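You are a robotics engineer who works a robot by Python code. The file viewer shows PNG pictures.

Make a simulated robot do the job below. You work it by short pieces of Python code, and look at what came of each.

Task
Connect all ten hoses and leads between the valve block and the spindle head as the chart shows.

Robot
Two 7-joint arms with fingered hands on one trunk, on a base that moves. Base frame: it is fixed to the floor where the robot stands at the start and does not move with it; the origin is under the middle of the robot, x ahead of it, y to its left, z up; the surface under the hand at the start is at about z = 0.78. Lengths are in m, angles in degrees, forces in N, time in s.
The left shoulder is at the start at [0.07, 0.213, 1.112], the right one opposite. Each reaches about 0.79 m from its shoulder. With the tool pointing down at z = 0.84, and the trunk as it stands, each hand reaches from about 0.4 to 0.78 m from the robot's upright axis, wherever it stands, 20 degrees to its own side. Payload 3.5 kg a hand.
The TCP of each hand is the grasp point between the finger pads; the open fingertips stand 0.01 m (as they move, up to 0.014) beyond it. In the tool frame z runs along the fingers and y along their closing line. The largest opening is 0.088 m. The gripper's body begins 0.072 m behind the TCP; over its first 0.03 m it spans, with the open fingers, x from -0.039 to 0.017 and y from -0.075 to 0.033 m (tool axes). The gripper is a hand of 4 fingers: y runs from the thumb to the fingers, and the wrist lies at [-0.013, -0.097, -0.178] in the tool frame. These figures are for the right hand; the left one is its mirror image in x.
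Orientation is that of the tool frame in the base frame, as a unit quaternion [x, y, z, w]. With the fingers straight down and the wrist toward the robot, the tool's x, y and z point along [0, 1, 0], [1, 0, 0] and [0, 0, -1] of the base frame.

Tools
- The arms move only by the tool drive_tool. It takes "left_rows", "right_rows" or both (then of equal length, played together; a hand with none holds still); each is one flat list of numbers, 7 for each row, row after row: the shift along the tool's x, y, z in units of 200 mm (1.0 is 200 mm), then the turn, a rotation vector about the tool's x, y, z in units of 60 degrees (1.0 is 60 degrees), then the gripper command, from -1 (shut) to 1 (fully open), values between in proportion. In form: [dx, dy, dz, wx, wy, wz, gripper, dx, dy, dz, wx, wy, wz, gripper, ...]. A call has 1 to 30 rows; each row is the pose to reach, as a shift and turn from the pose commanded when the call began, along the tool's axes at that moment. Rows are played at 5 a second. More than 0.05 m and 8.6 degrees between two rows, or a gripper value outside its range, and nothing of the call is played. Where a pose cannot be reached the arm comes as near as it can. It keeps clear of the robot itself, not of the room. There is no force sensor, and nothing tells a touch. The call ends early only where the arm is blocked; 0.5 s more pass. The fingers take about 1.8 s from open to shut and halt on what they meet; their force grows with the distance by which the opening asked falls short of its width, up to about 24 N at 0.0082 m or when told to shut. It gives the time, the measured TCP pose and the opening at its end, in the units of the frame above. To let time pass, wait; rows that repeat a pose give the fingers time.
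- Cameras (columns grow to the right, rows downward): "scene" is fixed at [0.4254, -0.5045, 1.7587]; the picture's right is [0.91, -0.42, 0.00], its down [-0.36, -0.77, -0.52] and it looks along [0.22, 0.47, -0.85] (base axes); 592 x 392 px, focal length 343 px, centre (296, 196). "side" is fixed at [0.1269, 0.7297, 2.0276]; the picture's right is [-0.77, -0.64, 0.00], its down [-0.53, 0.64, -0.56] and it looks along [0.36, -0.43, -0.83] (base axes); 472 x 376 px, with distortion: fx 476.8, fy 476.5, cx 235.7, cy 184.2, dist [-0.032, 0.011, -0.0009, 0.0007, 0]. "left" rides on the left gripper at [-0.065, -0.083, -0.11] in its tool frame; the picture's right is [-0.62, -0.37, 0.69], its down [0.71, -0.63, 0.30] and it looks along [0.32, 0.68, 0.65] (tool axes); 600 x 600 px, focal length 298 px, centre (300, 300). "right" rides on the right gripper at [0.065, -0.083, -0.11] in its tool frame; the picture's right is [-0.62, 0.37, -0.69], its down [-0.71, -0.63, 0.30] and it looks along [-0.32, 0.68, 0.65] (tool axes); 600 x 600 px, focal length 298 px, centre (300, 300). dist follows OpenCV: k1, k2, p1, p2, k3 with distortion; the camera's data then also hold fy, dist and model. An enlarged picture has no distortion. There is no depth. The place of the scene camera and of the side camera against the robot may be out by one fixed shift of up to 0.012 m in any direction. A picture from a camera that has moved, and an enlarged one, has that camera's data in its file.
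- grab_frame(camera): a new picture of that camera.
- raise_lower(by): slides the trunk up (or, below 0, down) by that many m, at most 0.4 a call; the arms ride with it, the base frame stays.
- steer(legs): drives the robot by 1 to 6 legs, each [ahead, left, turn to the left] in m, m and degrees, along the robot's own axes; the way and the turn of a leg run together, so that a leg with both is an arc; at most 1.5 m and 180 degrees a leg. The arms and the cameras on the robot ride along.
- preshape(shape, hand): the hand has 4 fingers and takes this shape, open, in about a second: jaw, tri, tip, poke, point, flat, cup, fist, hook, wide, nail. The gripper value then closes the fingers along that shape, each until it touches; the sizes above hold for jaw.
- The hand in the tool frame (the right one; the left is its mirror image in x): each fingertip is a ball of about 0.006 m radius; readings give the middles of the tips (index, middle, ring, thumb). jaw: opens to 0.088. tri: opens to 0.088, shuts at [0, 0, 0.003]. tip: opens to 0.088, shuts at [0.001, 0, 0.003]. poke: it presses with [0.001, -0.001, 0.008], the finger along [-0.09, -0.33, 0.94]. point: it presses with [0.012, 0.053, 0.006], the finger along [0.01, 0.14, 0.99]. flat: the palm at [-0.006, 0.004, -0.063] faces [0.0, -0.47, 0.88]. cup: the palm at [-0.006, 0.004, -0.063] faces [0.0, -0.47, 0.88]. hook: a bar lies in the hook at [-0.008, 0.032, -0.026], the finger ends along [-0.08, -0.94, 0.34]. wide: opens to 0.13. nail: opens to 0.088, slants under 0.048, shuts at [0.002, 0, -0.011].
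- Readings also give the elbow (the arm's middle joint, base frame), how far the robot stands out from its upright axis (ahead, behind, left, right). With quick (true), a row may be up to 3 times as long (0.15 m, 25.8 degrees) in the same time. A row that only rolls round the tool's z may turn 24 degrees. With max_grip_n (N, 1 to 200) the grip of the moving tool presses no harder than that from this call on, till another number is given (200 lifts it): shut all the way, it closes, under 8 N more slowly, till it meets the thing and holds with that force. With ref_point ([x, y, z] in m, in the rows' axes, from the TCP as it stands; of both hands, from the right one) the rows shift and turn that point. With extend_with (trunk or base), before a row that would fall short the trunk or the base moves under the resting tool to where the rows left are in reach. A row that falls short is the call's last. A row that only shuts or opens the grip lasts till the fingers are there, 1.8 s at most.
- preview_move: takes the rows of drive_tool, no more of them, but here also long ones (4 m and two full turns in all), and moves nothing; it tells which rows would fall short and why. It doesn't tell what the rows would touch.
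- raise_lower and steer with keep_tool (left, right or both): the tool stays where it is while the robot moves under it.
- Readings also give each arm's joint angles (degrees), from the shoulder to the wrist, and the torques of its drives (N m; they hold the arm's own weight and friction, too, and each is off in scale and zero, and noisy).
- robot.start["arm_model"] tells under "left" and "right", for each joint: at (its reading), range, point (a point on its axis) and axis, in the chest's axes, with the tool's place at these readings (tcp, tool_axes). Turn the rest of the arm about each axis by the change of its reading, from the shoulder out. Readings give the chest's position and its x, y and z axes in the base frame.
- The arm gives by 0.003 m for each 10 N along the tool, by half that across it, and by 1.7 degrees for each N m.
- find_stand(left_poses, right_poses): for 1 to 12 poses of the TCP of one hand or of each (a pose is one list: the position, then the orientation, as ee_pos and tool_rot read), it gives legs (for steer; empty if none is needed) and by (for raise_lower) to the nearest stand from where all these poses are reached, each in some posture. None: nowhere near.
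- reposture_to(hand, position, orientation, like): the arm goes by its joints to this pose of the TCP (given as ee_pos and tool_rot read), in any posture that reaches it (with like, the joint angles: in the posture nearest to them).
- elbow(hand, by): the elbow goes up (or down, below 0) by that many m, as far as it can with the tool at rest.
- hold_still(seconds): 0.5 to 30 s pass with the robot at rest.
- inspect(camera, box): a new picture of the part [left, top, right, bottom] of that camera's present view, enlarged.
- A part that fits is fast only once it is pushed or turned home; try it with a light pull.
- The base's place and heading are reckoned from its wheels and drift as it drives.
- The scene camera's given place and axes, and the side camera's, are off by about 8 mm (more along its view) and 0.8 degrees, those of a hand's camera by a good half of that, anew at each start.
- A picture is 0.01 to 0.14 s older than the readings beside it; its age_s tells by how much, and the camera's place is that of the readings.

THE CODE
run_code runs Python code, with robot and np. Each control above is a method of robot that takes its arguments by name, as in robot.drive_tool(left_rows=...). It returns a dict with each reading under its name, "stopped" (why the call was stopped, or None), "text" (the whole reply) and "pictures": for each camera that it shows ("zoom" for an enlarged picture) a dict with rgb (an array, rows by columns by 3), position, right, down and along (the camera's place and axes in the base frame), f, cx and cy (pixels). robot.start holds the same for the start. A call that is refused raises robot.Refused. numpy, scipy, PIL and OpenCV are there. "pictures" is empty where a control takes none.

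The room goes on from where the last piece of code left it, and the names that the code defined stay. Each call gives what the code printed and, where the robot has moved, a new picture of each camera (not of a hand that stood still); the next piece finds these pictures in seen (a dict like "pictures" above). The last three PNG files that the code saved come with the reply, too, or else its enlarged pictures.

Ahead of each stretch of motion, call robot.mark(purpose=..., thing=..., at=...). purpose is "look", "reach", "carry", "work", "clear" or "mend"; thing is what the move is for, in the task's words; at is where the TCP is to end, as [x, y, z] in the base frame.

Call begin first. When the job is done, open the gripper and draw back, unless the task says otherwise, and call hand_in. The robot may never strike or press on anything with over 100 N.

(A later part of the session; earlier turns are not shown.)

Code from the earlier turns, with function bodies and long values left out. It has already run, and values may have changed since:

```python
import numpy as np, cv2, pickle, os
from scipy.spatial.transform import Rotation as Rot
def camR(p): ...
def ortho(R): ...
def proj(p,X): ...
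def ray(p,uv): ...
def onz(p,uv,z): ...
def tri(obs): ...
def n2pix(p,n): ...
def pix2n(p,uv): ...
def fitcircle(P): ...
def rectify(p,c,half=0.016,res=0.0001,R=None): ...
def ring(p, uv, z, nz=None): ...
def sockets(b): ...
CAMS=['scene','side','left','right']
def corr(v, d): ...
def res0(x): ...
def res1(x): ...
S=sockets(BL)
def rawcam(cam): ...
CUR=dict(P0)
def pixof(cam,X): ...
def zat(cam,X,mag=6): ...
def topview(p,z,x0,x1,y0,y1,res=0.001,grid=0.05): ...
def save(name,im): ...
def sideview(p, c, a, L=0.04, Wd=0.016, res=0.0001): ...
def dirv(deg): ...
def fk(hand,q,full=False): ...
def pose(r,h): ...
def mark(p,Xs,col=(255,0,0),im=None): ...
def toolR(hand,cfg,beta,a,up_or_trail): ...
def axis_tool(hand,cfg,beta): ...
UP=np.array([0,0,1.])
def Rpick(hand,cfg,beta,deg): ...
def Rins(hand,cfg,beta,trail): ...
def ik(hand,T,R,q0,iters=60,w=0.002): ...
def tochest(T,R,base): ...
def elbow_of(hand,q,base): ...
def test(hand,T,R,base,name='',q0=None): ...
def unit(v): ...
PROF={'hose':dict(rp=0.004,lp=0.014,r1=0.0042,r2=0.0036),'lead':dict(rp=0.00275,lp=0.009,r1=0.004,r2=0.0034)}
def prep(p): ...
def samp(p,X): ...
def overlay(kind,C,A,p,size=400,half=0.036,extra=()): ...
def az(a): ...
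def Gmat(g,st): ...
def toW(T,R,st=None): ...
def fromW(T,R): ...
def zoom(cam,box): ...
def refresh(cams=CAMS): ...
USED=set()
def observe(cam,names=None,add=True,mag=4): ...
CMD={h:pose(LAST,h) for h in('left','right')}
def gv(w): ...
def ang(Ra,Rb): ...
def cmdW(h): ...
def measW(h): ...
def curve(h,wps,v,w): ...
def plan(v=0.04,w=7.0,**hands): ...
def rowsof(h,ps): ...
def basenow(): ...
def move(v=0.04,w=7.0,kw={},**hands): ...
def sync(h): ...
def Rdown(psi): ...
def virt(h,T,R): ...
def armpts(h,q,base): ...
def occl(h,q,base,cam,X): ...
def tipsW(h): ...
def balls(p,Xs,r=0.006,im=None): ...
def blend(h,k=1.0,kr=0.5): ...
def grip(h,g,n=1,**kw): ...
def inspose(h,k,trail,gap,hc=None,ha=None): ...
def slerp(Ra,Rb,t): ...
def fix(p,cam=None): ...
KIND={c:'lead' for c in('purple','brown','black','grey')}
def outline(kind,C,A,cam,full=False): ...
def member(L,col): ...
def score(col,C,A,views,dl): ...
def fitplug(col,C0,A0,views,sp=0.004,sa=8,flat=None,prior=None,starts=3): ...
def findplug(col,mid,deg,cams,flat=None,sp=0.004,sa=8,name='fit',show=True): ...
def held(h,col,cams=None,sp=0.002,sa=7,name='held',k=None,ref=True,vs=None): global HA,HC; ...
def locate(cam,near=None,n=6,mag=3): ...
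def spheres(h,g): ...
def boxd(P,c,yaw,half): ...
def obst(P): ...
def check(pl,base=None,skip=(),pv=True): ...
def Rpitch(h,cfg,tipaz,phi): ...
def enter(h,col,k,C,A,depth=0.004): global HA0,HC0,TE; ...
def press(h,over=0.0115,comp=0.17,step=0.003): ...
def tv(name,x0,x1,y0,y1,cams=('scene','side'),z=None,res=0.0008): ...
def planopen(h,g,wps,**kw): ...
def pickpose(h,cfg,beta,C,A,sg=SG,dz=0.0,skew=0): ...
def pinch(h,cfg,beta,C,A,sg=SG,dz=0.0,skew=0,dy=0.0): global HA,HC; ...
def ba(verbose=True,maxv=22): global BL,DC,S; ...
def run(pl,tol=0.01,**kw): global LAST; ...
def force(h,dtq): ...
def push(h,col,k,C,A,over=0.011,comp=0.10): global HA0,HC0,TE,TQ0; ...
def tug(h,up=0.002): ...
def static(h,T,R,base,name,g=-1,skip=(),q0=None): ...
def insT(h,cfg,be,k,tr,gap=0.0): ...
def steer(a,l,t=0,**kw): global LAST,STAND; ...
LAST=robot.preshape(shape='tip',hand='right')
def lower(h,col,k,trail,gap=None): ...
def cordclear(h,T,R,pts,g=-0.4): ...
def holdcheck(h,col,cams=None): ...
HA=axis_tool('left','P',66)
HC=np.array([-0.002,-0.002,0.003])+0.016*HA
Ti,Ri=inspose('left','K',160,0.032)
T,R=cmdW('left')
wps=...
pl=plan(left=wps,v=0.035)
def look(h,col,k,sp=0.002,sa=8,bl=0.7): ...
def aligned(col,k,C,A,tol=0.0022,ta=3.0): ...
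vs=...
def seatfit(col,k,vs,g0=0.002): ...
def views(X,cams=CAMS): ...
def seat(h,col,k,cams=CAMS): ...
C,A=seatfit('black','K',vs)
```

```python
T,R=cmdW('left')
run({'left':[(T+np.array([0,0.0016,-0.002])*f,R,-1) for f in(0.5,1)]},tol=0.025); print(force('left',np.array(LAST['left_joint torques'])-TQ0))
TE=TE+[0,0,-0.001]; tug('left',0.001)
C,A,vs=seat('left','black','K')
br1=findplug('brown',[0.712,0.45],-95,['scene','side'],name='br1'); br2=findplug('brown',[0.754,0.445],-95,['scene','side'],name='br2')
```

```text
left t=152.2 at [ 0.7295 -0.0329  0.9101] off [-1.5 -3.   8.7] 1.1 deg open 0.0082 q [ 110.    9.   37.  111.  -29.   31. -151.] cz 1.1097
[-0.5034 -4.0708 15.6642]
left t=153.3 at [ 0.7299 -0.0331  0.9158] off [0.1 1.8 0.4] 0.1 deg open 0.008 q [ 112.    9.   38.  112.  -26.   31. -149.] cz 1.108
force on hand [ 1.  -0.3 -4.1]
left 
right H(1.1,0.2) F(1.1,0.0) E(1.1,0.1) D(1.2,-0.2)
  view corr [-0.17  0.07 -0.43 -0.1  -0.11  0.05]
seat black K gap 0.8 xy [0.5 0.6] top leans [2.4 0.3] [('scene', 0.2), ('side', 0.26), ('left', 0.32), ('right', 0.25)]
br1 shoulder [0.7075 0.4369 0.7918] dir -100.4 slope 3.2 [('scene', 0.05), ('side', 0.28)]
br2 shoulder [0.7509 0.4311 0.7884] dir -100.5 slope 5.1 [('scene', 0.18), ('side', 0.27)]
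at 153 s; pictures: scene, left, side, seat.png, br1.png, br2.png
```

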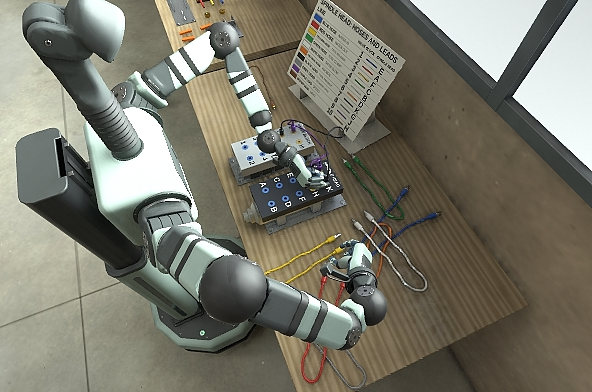

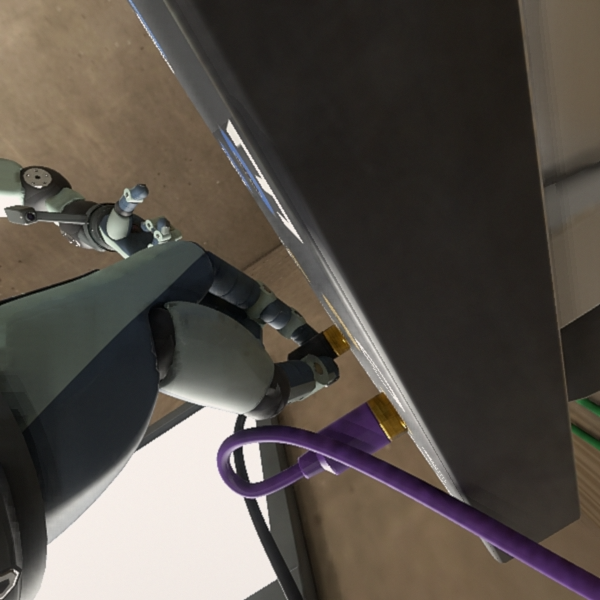

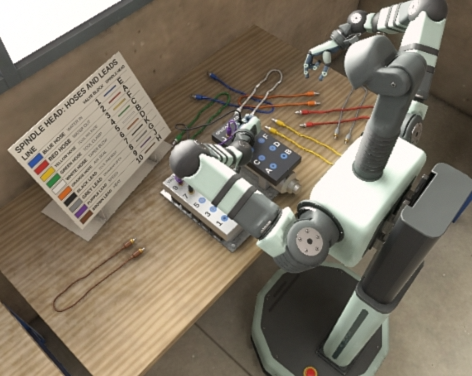

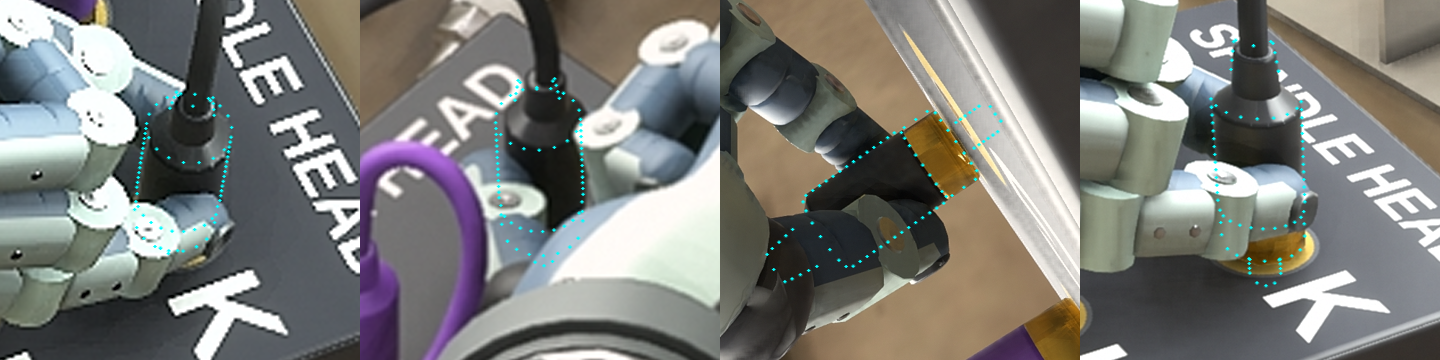

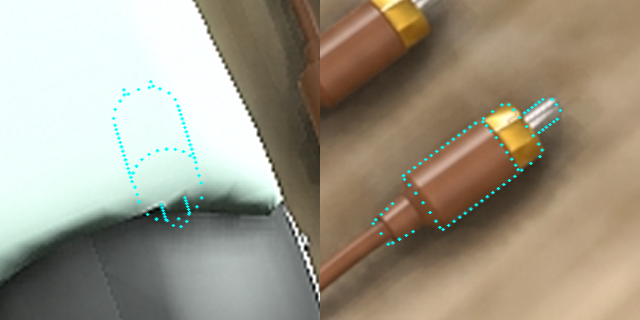

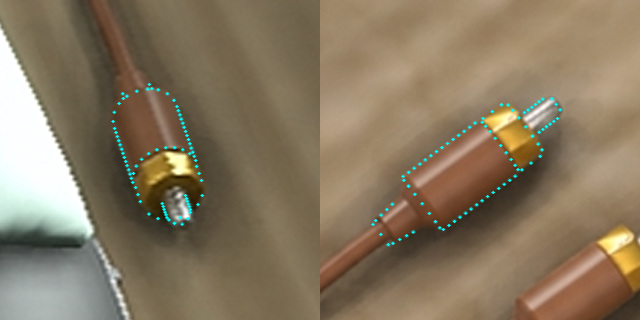

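```python
USED.add('K')
br2=findplug('brown',[0.754,0.447],-96,['scene','side'],flat=0.7877,name='br2',show=False,sp=0.002,sa=3)
Tp,Rp=pickpose('left','P',48,*br2,sg=0.0195); T,R=cmdW('left'); go=gv(0.027)
wps=[(T-0.022*R[:,2]+[0,0,0.01],R,go,0.02),(T-0.04*R[:,2]+[-0.01,0,0.085],R),([0.69,0.22,1.02],slerp(R,Rp,0.55)),(Tp+[-0.005,-0.01,0.12],Rp,gv(0.03)),(Tp+[0,0,0.035],Rp)]
check(planopen('left',go,wps+[(Tp,Rp)]))
robot.mark(purpose='clear',thing='black lead plug in K',at=[float(x) for x in wps[1][0]])
grip('left',go)
robot.mark(purpose='reach',thing='brown lead plug',at=[float(x) for x in Tp])
move(left=wps)
refresh(); blend('left'); locate('left',S['8'])
br2=findplug('brown',br2[0]-0.016*br2[1],br2[1],['scene','side','left'],name='br2',sp=0.0015,sa=3)
C,A,vs=seat('right','black','K',['scene','side','right'])
save('z',zoom('scene',[240,90,380,210])['rgb'])
```

```text
br2 shoulder [0.7513 0.4317 0.7877] dir -97.9 slope 0.0 [('scene', 0.17), ('side', 0.26)]
left 28 rows; margin (8, 11) err 0.0000 end q [ 87.  67.  53.  68.   0. -42. -51.] {'table': (1.8, 'itip', 27), 'spindle': (13.8, 'itip', 0), 'pJ': (8.0, 'tip', 0), 'pK': (0.6, 'ttip', 0)}
every row is in reach
left t=155.1 at [ 0.7308 -0.034   0.916 ] off [1.  0.9 0.6] 0.1 deg open 0.0266 q [ 112.    9.   38.  112.  -26.   31. -149.] cz 1.1082
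left t=161.1 at [0.7546 0.454  0.8219] off [ 0.3  1.  -3. ] 0.3 deg open 0.029 q [103.  66.  34.  73.  -8. -41. -43.] cz 1.109
br2 shoulder [0.7512 0.4311 0.7882] dir -98.9 slope 1.8 [('scene', 0.2), ('side', 0.17), ('left', 0.26)]
right H(1.0,-0.4) G(1.0,-0.4) F(1.0,-0.4) E(1.0,-0.3)
  view corr [-0.29  0.03 -0.05 -0.01 -0.11 -0.03]
seat black K gap 0.7 xy [ 0.2 -0. ] top leans [ 1.8 -1.2] [('scene', 0.29), ('side', 0.41), ('right', 0.39)]
at 161 s; pictures: scene, left, side, br2.png, seat.png, z.png
```

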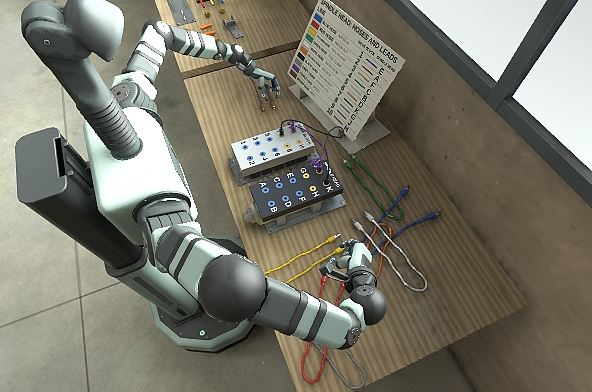

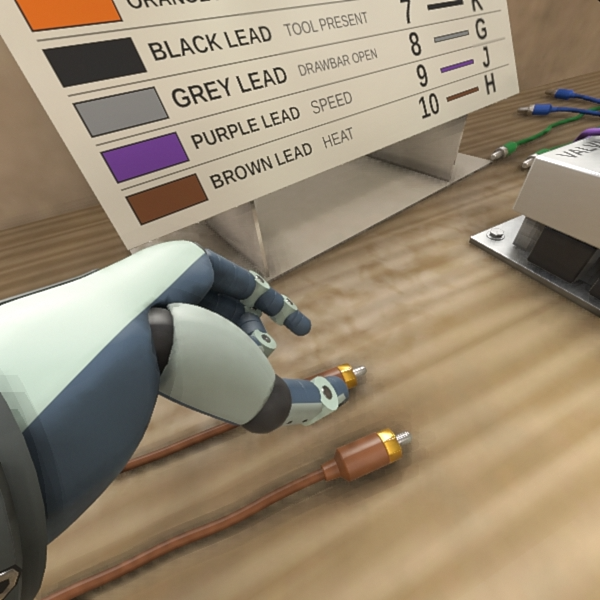

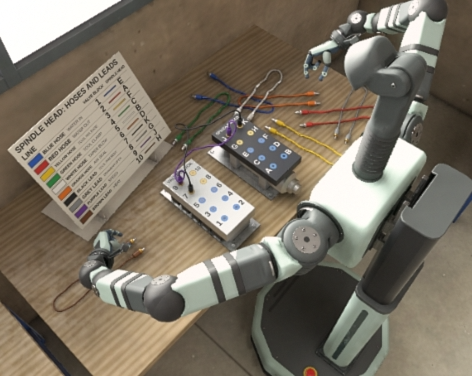

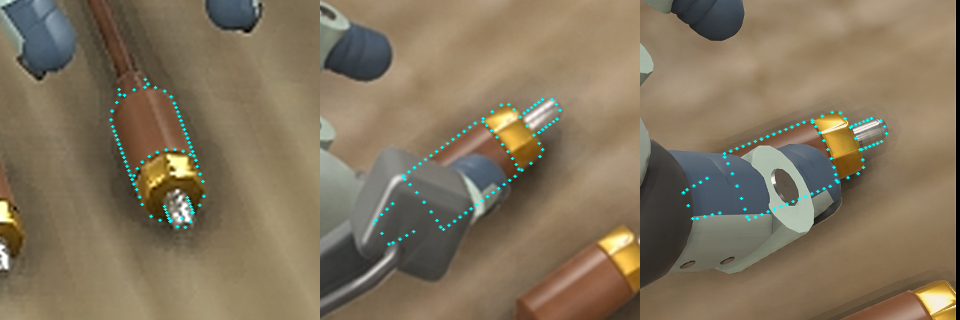

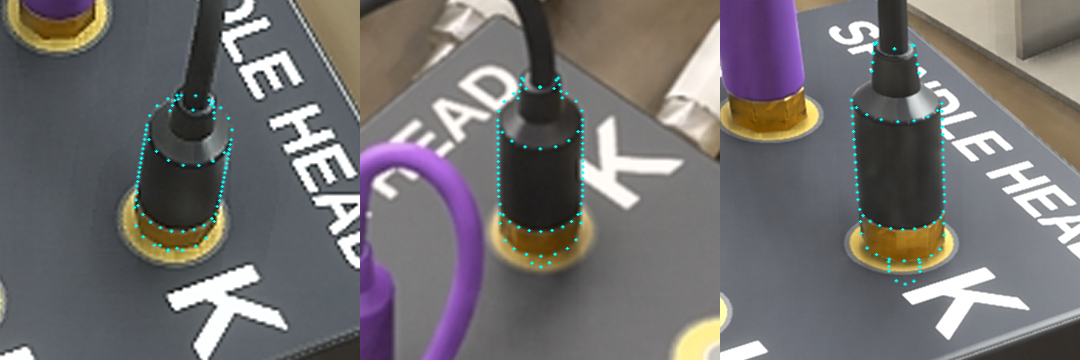

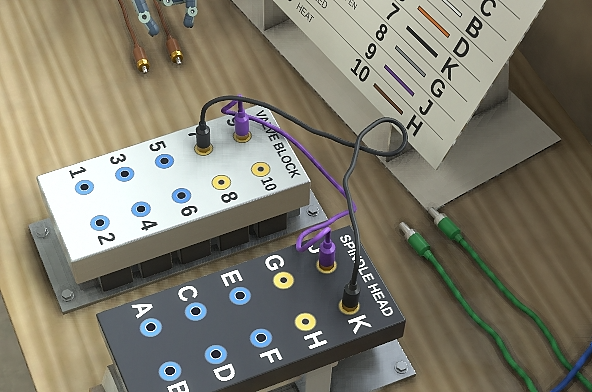

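```python
Tp,Rp=pinch('left','P',48,br2[0]*[1,1,0]+[0,0,0.7878],unit(br2[1]*[1,1,0]),sg=0.0195,dz=-0.0010)
Ti,Ri=inspose('left','10',200,0.032)
robot.mark(purpose='carry',thing='brown lead plug to valve block 10',at=[float(x) for x in inspose('left','10',200,0)[0]])
wps=[(Tp+[0.002,-0.002,0.035],Rp,None,0.02),([0.785,0.37,0.94],Rpitch('left','P',-102,55)),([0.80,0.26,1.0],Rpitch('left','P',-115,80)),([0.785,0.165,0.985],Rpitch('left','P',-145,118)),(Ti+[0.006,-0.004,0.025],Ri),(Ti,Ri)]
pl=plan(left=wps,v=0.035); check(pl); check(plan(left=wps+[inspose('left','10',200,-0.003)]),pv=False)
print(LAST['left_opening'])
if LAST['left_opening']>0.007:
    run(pl); C,A,vs=look('left','brown','10',sa=10)
```

```text
left t=162.1 at [0.7551 0.4533 0.7882] off [ 0.6  0.9 -0.8] 0.4 deg open 0.0293 q [ 93.  64.  38.  68. -14. -42. -42.] cz 1.1091
left t=162.8 at [0.7555 0.4529 0.7886] off [ 1.   0.5 -0.4] 0.5 deg open 0.0133 q [ 93.  64.  38.  68. -14. -42. -42.] cz 1.109
[[ 0.0001  0.013   0.0044]
 [-0.0011 -0.0157  0.0031]]
left 23 rows; margin (15, 21) err 0.0000 end q [ 125.   31.   40.  129.   15.   43. -102.] {'table': (6.5, 'itip', 0)}
every row is in reach
left 23 rows; margin (15, 20) err 0.0000 end q [ 118.   31.   38.  127.    8.   46. -110.] {'table': (6.2, 'itip', 0), 'valve': (10.0, 'itip', 22), 'p9': (29.3, 'tip', 22), 'p7': (20.2, 'tmcp', 22)}
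0.0133
left t=167.8 at [0.7386 0.175  0.913 ] off [-1.1  0.  -0.3] 0.2 deg open 0.0077 q [133.  20.  27. 130.   4.  43. -96.] cz 1.1092
left 10(1.2,0.5) 8(1.0,0.4) 6(1.0,0.3)
  view corr [ 0.01 -0.61 -0.63  0.1  -0.02 -0.01]
right 10(0.7,-1.5) 8(0.7,-1.5) 6(0.6,-1.6) 5(0.6,-1.5) 4(0.6,-1.6) 3(0.6,-1.6)
  view corr [-0.51 -0.2   0.19  0.02 -0.07  0.  ]
held [-0.0194 -0.0009  0.012 ] [-0.8629  0.0672  0.5008] beta 59.9 pinch at s=-18.6 off [ 0.1 -0.4  0.3] [('scene', 0.09), ('side', 0.01), ('left', 0.33), ('right', 0.24)]
  tip - socket [-7.2 -3.7 21.7] shoulder - socket [-5.7 -2.5 30.5] tilt [-9.7 -7.7]
  fingertips beyond the axis by 0.3 mm [-0.0023  0.0078  0.004  -0.0042 -0.0129  0.002 ]
at 169 s; pictures: scene, left, side, held.png
```

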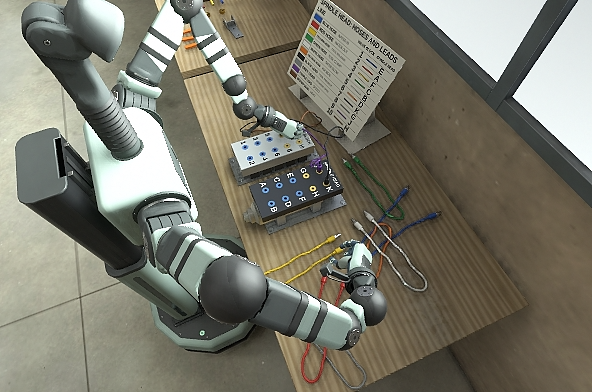

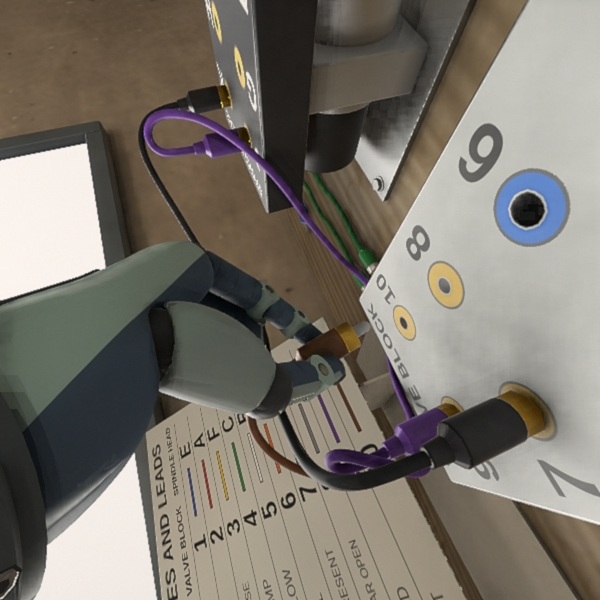

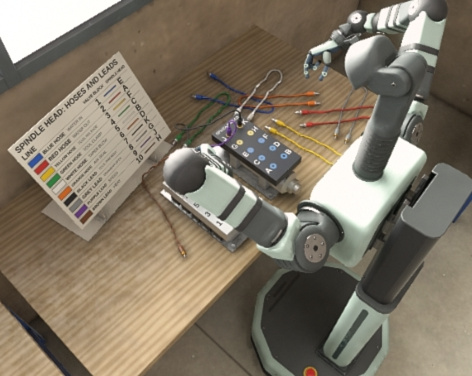

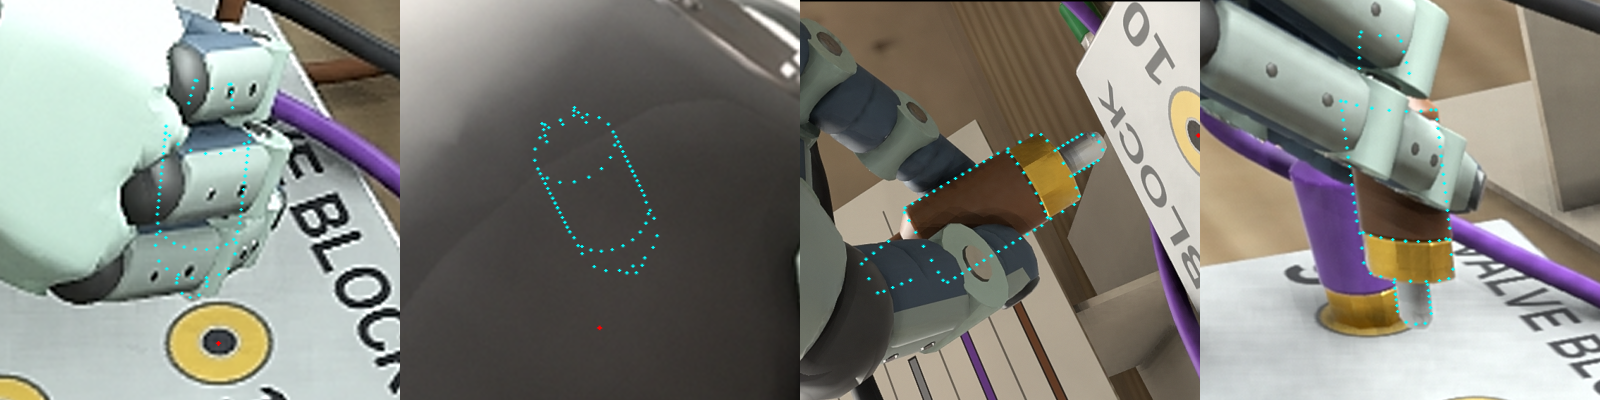

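```python
for tr in(200,220,228,236):
    static('left',*inspose('left','10',tr,-0.003),basenow(),'10 tr%d'%tr,q0=LAST['left_joint angles'])
check(plan(left=[inspose('left','10',230,0.03),inspose('left','10',230,0.0)]))
```

```text
10 tr200               [ 120   21   26  128  -10   59 -123] e 0.000 m 16 {'valve': (3, 'cam'), 'p7': (22, 'tmcp')}
10 tr220               [119  -7  40 122  69  53 -31] e 0.000 m 15 {'valve': (3, 'cam')}
10 tr228               [121 -17  37 118  71  42 -19] e 0.000 m 6 {'valve': (6, 'cam')}
10 tr236               [122 -22  36 113  72  31 -13] e 0.000 m 0 {'valve': (20, 'cam')}
left 7 rows; margin (5, 6) err 0.0000 end q [122. -18.  37. 116.  71.  39. -18.] {'valve': (11.1, 'cam', 6), 'p9': (32.3, 'ttip', 6)}
every row is in reach
at 169 s; pictures: scene, side
```

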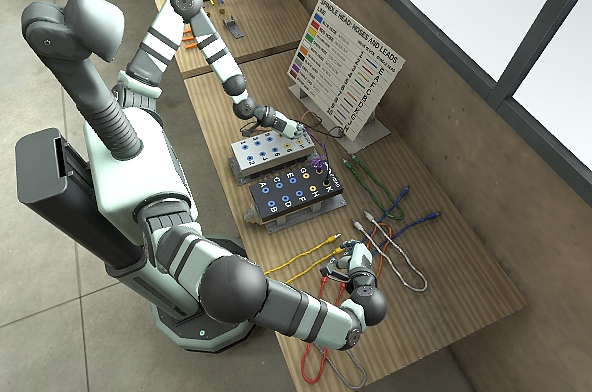

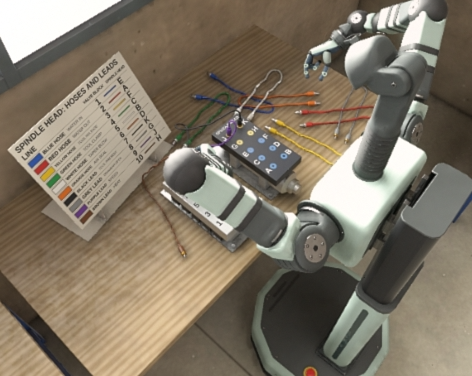

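```python
pl=plan(left=[inspose('left','10',222,0.025),inspose('left','10',231,0.013)],v=0.012,w=6); check(pl); run(pl)
C,A,vs=look('left','brown','10',sp=0.0012,sa=5,bl=0.5)
```

```text
left 7 rows; margin (5, 6) err 0.0000 end q [125. -18.  38. 117.  71.  37. -18.] {'valve': (23.9, 'cam', 6)}
every row is in reach
left t=170.6 at [0.7415 0.1738 0.896 ] off [-0.9 -1.2  0.2] 0.5 deg open 0.0076 q [125. -17.  39. 118.  72.  37. -18.] cz 1.1086
left 10(0.5,0.8) 8(-0.0,0.7) 6(-0.3,0.7)
  view corr [-0.15 -0.44  0.59  0.06  0.03 -0.02]
right 10(0.8,-1.5) 8(0.6,-1.4) 6(0.6,-1.5) 5(0.6,-1.5) 4(0.6,-1.6) 3(0.5,-1.5)
  view corr [-0.5  -0.22  0.23  0.02 -0.07  0.01]
held [-0.0194 -0.0018  0.0107] [-0.8928  0.004   0.4505] beta 63.2 pinch at s=-19.7 off [ 0.2 -0.7  0.5] [('scene', 0.01), ('side', 0.19), ('left', 0.32), ('right', 0.15)]
  tip - socket [-2.7 -0.9  4.9] shoulder - socket [-1.9 -0.8 13.9] tilt [-5.  -0.2]
  fingertips beyond the axis by 0.5 mm [-0.0008  0.0084  0.0027 -0.0024 -0.0134  0.0019]
at 171 s; pictures: scene, left, side, held.png
```

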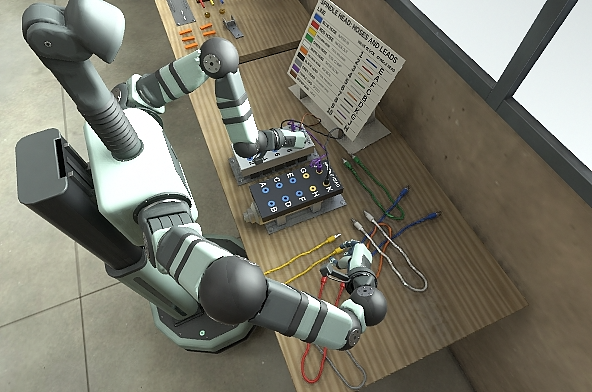

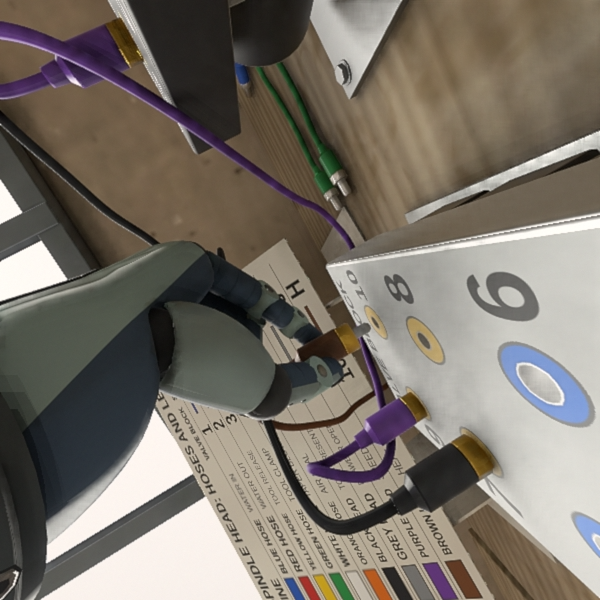

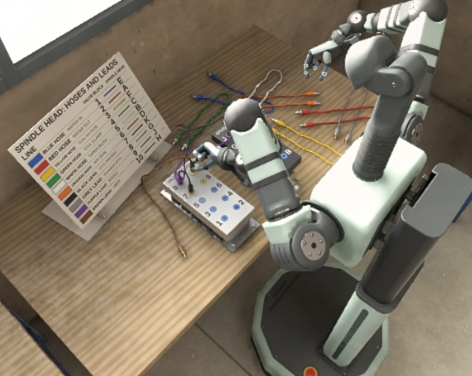

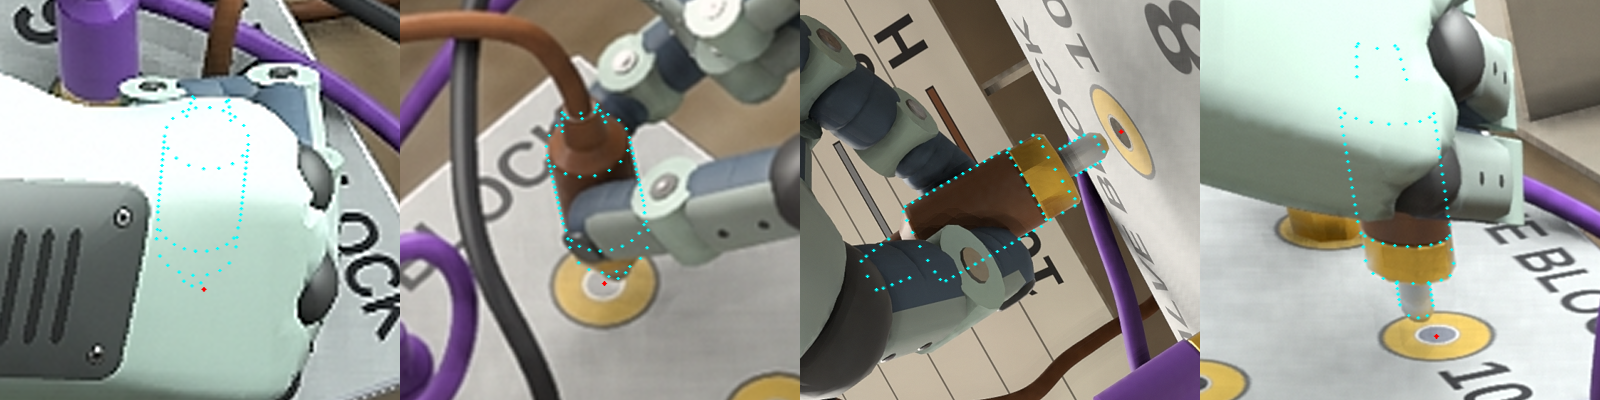

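```python
C,A,vs=lower('left','brown','10',232,0.0115)
os.replace('held.png','held0.png')
static('left',*inspose('left','10',232,-0.003),basenow(),'end',q0=LAST['left_joint angles'])
if aligned('brown','10',C,A):
    push('left','brown','10',C,A,over=0.0125,comp=0.33)
    C,A,vs=seat('left','brown','10')
```

```text
left 3 rows; margin (0, 1) err 0.0012 end q [121. -22.  37. 115.  80.  36.  -8.] {'valve': (15.5, 'cam', 2)}
left t=172.5 at [0.743  0.1756 0.894 ] off [1.1 0.4 0.3] 0.4 deg open 0.0087 q [119. -21.  39. 114.  84.  37.  -7.] cz 1.1116
left 10(1.1,0.8) 8(0.6,0.6) 6(0.4,0.4)
  view corr [-0.16 -0.16 -0.47  0.13  0.01  0.01]
right 10(0.8,-1.5) 8(0.6,-1.4) 6(0.6,-1.5) 5(0.6,-1.5) 4(0.6,-1.6)
  view corr [-0.32 -0.18  0.19  0.02 -0.09  0.01]
held [-0.0192 -0.0017  0.0104] [-0.8999 -0.0099  0.436 ] beta 64.1 pinch at s=-18.5 off [ 0.  -1.1  0.1] [('scene', 0.02), ('side', 0.2), ('left', 0.33), ('right', 0.12)]
  tip - socket [-0.2 -0.3  2.8] shoulder - socket [-0.1 -0.2 11.8] tilt [-1.2 -0.2]
  fingertips beyond the axis by 0.1 mm [-0.0027  0.0082  0.0029 -0.0024 -0.0134  0.0019]
end                    [115 -22  36 112  84  38  -4] e 0.009 m 0 {'valve': (7, 'cam')}
left t=174.5 at [0.7408 0.1757 0.8892] off [ 1.9 -2.3 19.7] 0.5 deg open 0.0086 q [118. -22.  38. 114.  84.  38.  -6.] cz 1.1116
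force on hand [ 1.4 -1.7  5.3]
left 8(-3.5,-2.0) 6(-2.1,-2.1)
  view corr [-0.38  0.49  0.46 -0.04  0.    0.04]
right 10(0.4,0.3) 8(0.1,0.5) 6(0.0,0.3) 5(-0.0,0.5) 4(-0.1,0.3)
  view corr [-0.31 -0.16  0.2   0.01 -0.08  0.  ]
seat brown 10 gap 7.1 xy [0.3 0.4] top leans [1.2 2.2] [('scene', 0.02), ('side', 0.18), ('left', 0.32), ('right', 0.11)]
at 175 s; pictures: scene, left, side, held0.png, seat.png
```

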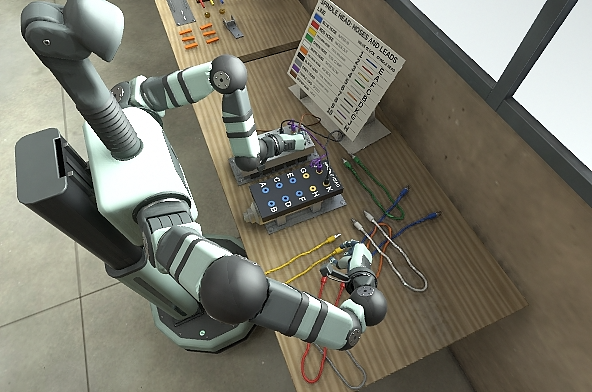

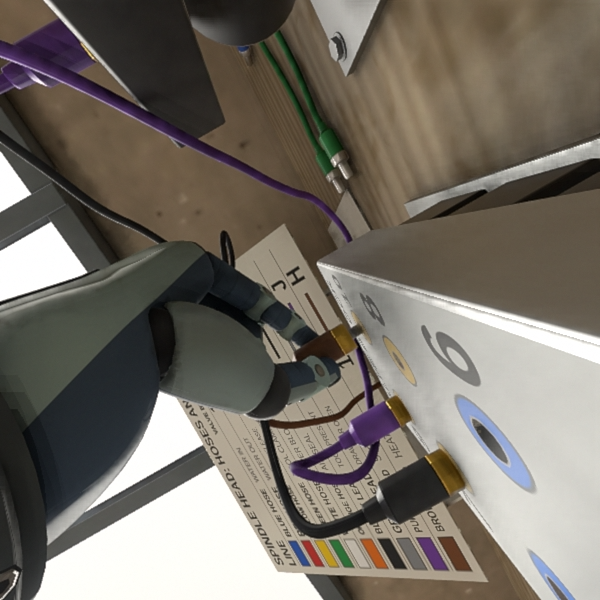

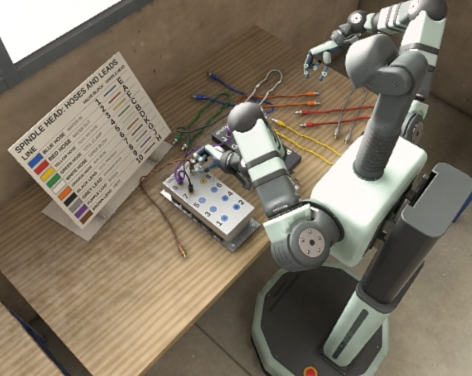

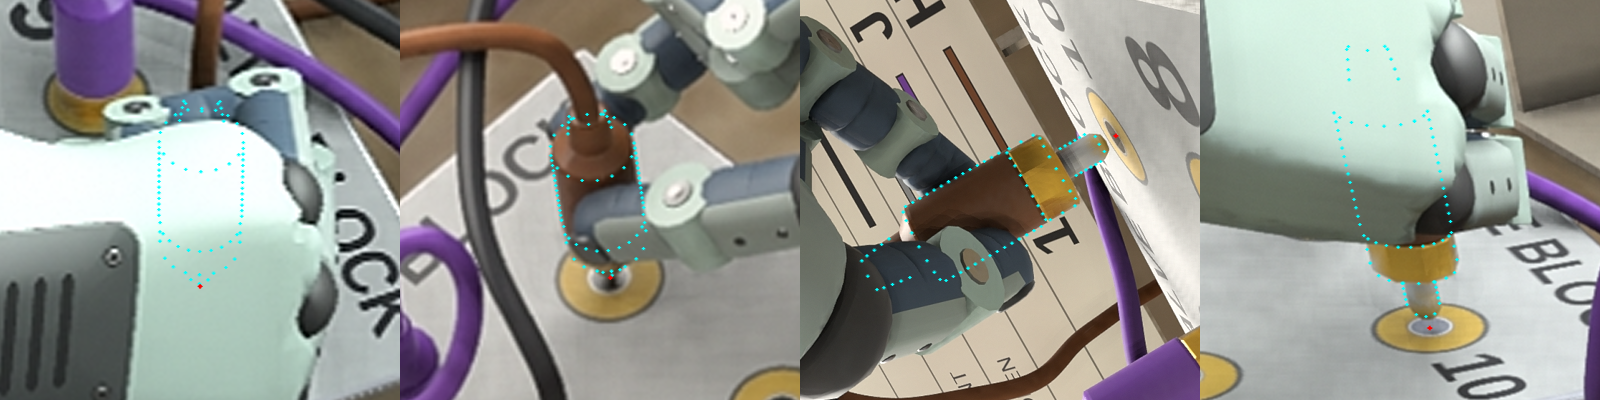

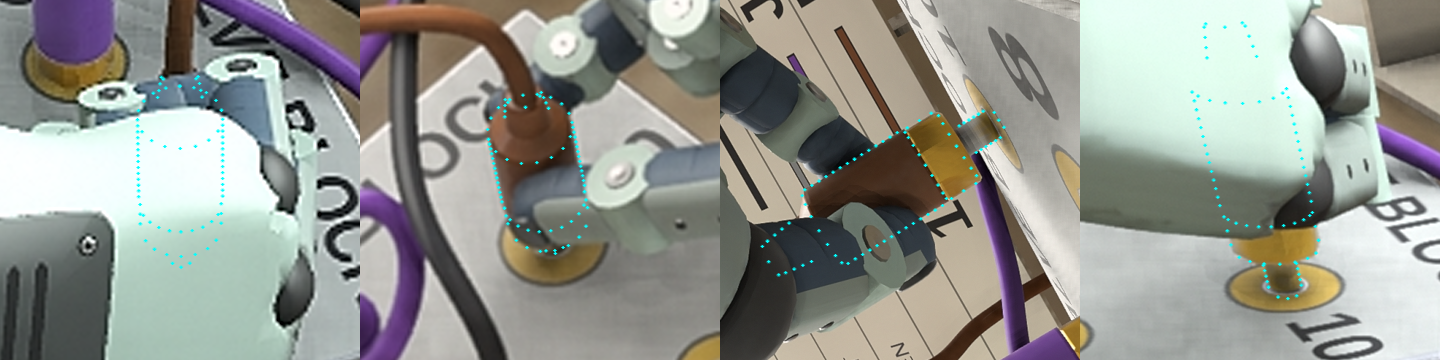

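```python
print(LAST['text'][-600:])
Tm,Rm=measW('left'); Rc=cmdW('left')[1]
fp=np.array(LAST['left_fingertips'])[[0,3]].mean(0); pc=Tm+Rm@fp; print(pc-S['10'],fp)
CMD['left']=fromW(Tm+[0,0,-0.002],slerp(Rc,Rm,0.5))
T,R=cmdW('left'); pcc=T+R@fp
def pivot(h,dbeta,dyaw,shift=(0,0,0),cfg='P',n=None):
    T,R=cmdW(h); fp=np.array(LAST[h+'_fingertips'])[[0,3]].mean(0); pcc=T+R@fp; sx=(1 if cfg=='P' else -1)*(1 if h=='right' else -1)
    n=n or int(np.ceil(np.hypot(dbeta,dyaw)/4))+1; ps=[]
    for i in range(1,n+1):
        f=0.5-0.5*np.cos(np.pi*i/n); R2=Rot.from_euler('z',dyaw*f,degrees=True).as_matrix()@R@Rot.from_euler('y',-sx*dbeta*f,degrees=True).as_matrix()
        ps.append((pcc+np.array(shift)*f-R2@fp,R2,-1))
    return {h:ps}
pl=pivot('left',-13,-18,[-0.0005,-0.0008,0]); print(pl['left'][-1][1][:,2],R[:,2]); check(pl,skip=('p10',))
```

```text
0.0006, 0.0201, 0.0043], [-0.0079, -0.0037, -0.0391], [-0.0213, -0.0057, -0.0467], [0.0004, -0.0202, 0.0018]]
right_joint angles: [159.7, 42.9, -36.7, 100.1, -48.2, -49.7, -25.3]
right_joint torques: [6.04, -5.28, 1.8, -3.97, -0.95, 0.18, 0.05]
right_elbow: [0.393, -0.3458, 1.2956]
left joints allow a turn about the tool's z of: [100.0, 0.0]
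trunk travel left (down, up): [-0.672, 0.168]
robot x, y, heading: [0.2321, 0.0785, -0.1]
stands out: [0.528, 0.265, 0.279, 0.578]
chest position: [0.2344, 0.0772, 1.1116]
chest axes: [[1.0, -0.0022, -0.0024], [0.0022, 1.0, 0.0022], [0.0024, -0.0022, 1.0]]
[-0.0004  0.0005  0.0245] [-0.0036 -0.0014  0.0032]
[ 0.639   0.4312 -0.637 ] [ 0.551   0.7045 -0.4472]
left 7 rows; margin (0, 0) err 0.0007 end q [123.  11.  41. 126.  43.  54. -59.] {'valve': (8.1, 'cam', 1), 'p9': (31.1, 'ttip', 5), 'p7': (31.2, 'tmcp', 6)}
every row is in reach
at 175 s; pictures: scene, side
```

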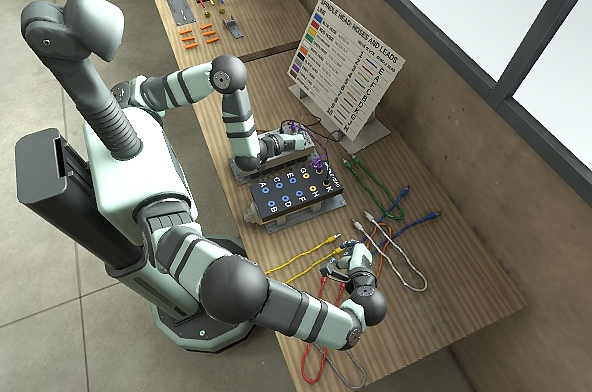

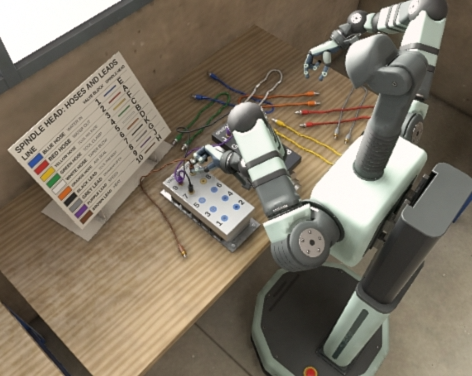

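```python
r=robot.preview_move(left_rows=[0,0,0,0,0,0,-1]); print(r['text']); print([k for k in r if k not in('text','pictures')])
T,R=CMD['left']; print(T+np.array(LAST['left_fingertips'])@R.T); Tm,Rm=pose(LAST,'left'); print(Tm+np.array(LAST['left_fingertips'])@Rm.T)
```

```text
every row is in reach
left fingertips at the last pose, as now bent (base frame): [[0.75, 0.173, 0.885], [0.716, 0.145, 0.916], [0.715, 0.146, 0.932], [0.733, 0.184, 0.885]]
['stopped', 'every row is in reach', 'left fingertips at the last pose, as now bent (base frame)']
[[0.7502 0.1714 0.8812]
 [0.7149 0.1446 0.9154]
 [0.7142 0.1461 0.9309]
 [0.7328 0.1835 0.8839]]
[[0.7502 0.1714 0.8833]
 [0.7148 0.1445 0.9173]
 [0.714  0.146  0.9328]
 [0.7329 0.1835 0.8859]]
at 175 s; pictures: scene, side
```

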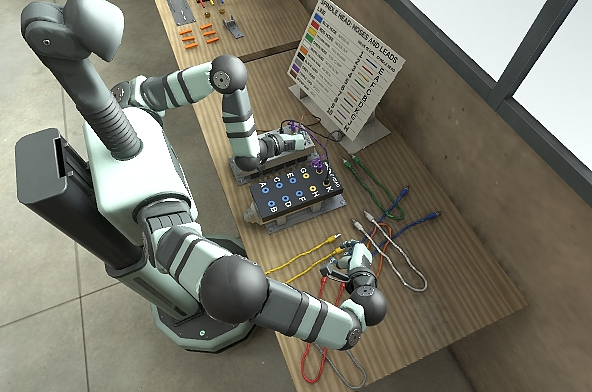

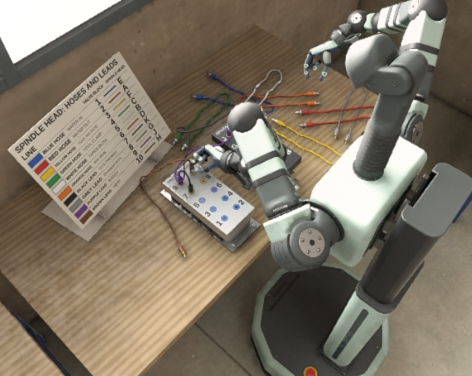

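```python
CMD['left']=(CMD['left'][0]+[0,0,0.001],CMD['left'][1])
pl=pivot('left',-13,-18,[-0.0005,-0.0008,-0.0015]); run(pl)
print(force('left',np.array(LAST['left_joint torques'])-TQ0))
C,A,vs=seat('left','brown','10')
```

```text
left t=176.7 at [0.7416 0.1759 0.8874] off [1.  0.4 0.5] 0.4 deg open 0.0073 q [127.   4.  36. 126.  40.  52. -53.] cz 1.1087
[0.7328 5.0358 2.8684]
left 10(2.7,-0.3) 8(2.0,-0.3) 6(1.3,-0.3)
  view corr [ 0.72  0.08 -0.41  0.06  0.04  0.01]
right 10(0.9,-1.6) 8(0.7,-1.4) 6(0.7,-1.5) 5(0.6,-1.4) 4(0.6,-1.6) 3(0.6,-1.5)
  view corr [-0.57 -0.23  0.24  0.03 -0.06 -0.01]
seat brown 10 gap 6.4 xy [0.7 0.3] top leans [2.7 1.3] [('scene', 0.06), ('side', 0.17), ('left', 0.31), ('right', 0.17)]
at 177 s; pictures: scene, left, side, seat.png
```

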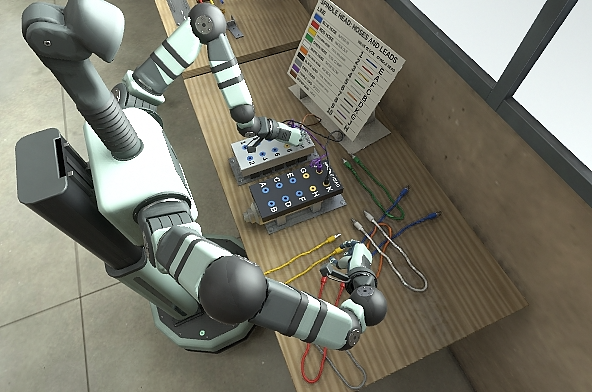

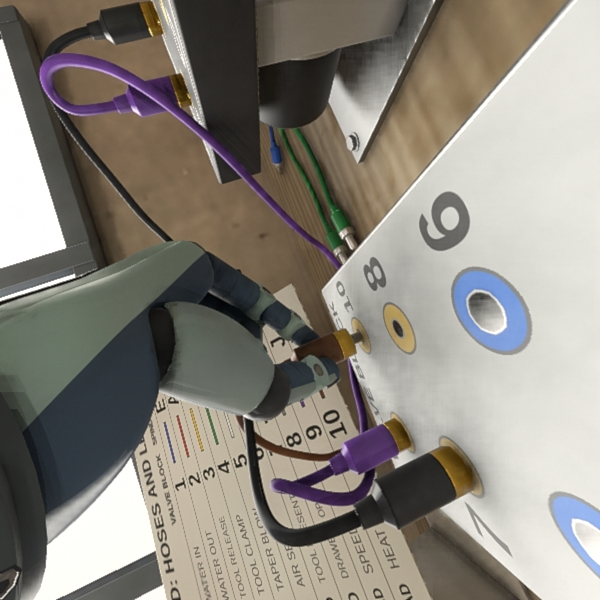

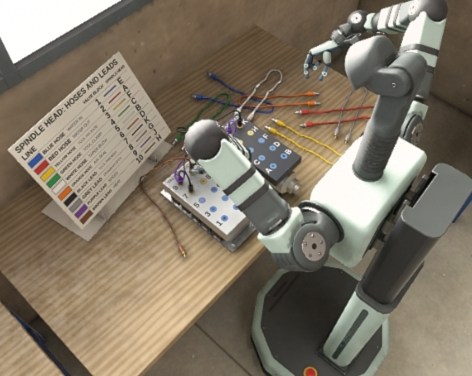

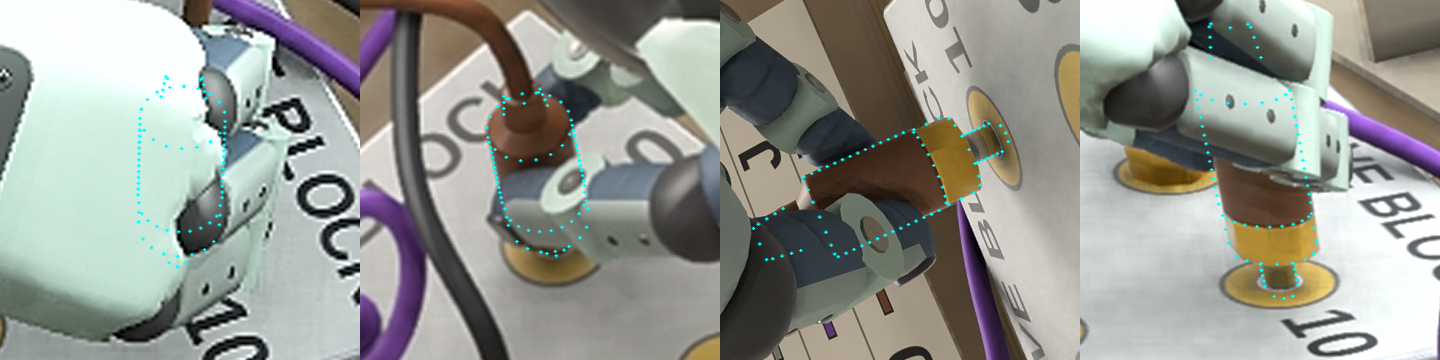

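```python
def finish(h,col,k,C,A,pre=0.002,over=0.012,comp=0.25):
    """press on from a started pin; pre = overtravel already on it"""
    global TE
    T,R=cmdW(h); gap=C[2]-S[k][2]-0.0005; y=unit(np.r_[R[:2,1],0]); lat=np.r_[A[:2],0]*0.026
    TE=T+lat+[0,0,pre-gap]; d=gap+over-pre; n=int(np.ceil(d/0.003))
    ok=run({h:[(T+lat*min(1,2*i/n)-y*comp*(over-pre)*min(1,1.5*i/n)-[0,0,d*i/n],R,-1) for i in range(1,n+1)]},tol=0.025)
    print('force on hand',np.round(force(h,np.array(LAST[h+'_joint torques'])-TQ0),1)); return ok
finish('left','brown','10',C,A)
C,A,vs=seat('left','brown','10')
if C[2]-S['10'][2]<0.001:
    tug('left',0.001); C,A,vs=seat('left','brown','10')
tv('tv',0.44,0.9,0.2,0.6)
```

```text
left t=178.4 at [0.7398 0.1754 0.8781] off [ 1.8 -1.6  7.2] 0.9 deg open 0.0073 q [125.   4.  35. 126.  39.  55. -53.] cz 1.1082
force on hand [-0.3  4.  20.3]
left 8(-1.7,-0.4) 6(-0.8,-0.5)
  view corr [-0.21  0.52 -0.27  0.   -0.11  0.04]
right 8(1.0,0.9) 6(1.0,0.8) 5(1.0,0.8) 4(1.0,0.8) 3(1.0,0.8)
  view corr [-0.01  0.14 -0.11 -0.06 -0.06 -0.02]
seat brown 10 gap 0.5 xy [0.2 0.1] top leans [0.2 0.2] [('scene', 0.07), ('side', 0.16), ('left', 0.24), ('right', 0.12)]
left t=179.5 at [0.7394 0.1754 0.8815] off [-0.   0.5 -2.4] 0.4 deg open 0.0075 q [127.   4.  35. 126.  39.  53. -53.] cz 1.109
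force on hand [-1.7  4.5 -2.6]
left 8(-1.3,-0.3) 6(-1.0,-0.5)
  view corr [-0.22  0.66  0.3   0.09 -0.01  0.03]
right 8(1.3,4.5) 6(0.9,4.3) 5(0.9,4.8) 4(0.6,4.2) 3(0.6,4.7)
  view corr [ 0.05  0.24  0.07 -0.17  0.02 -0.04]
seat brown 10 gap 0.7 xy [0.3 0.3] top leans [-0.7 -0.2] [('scene', 0.07), ('side', 0.16), ('left', 0.25), ('right', 0.14)]
at 179 s; pictures: scene, left, side, seat.png, tv.png
```

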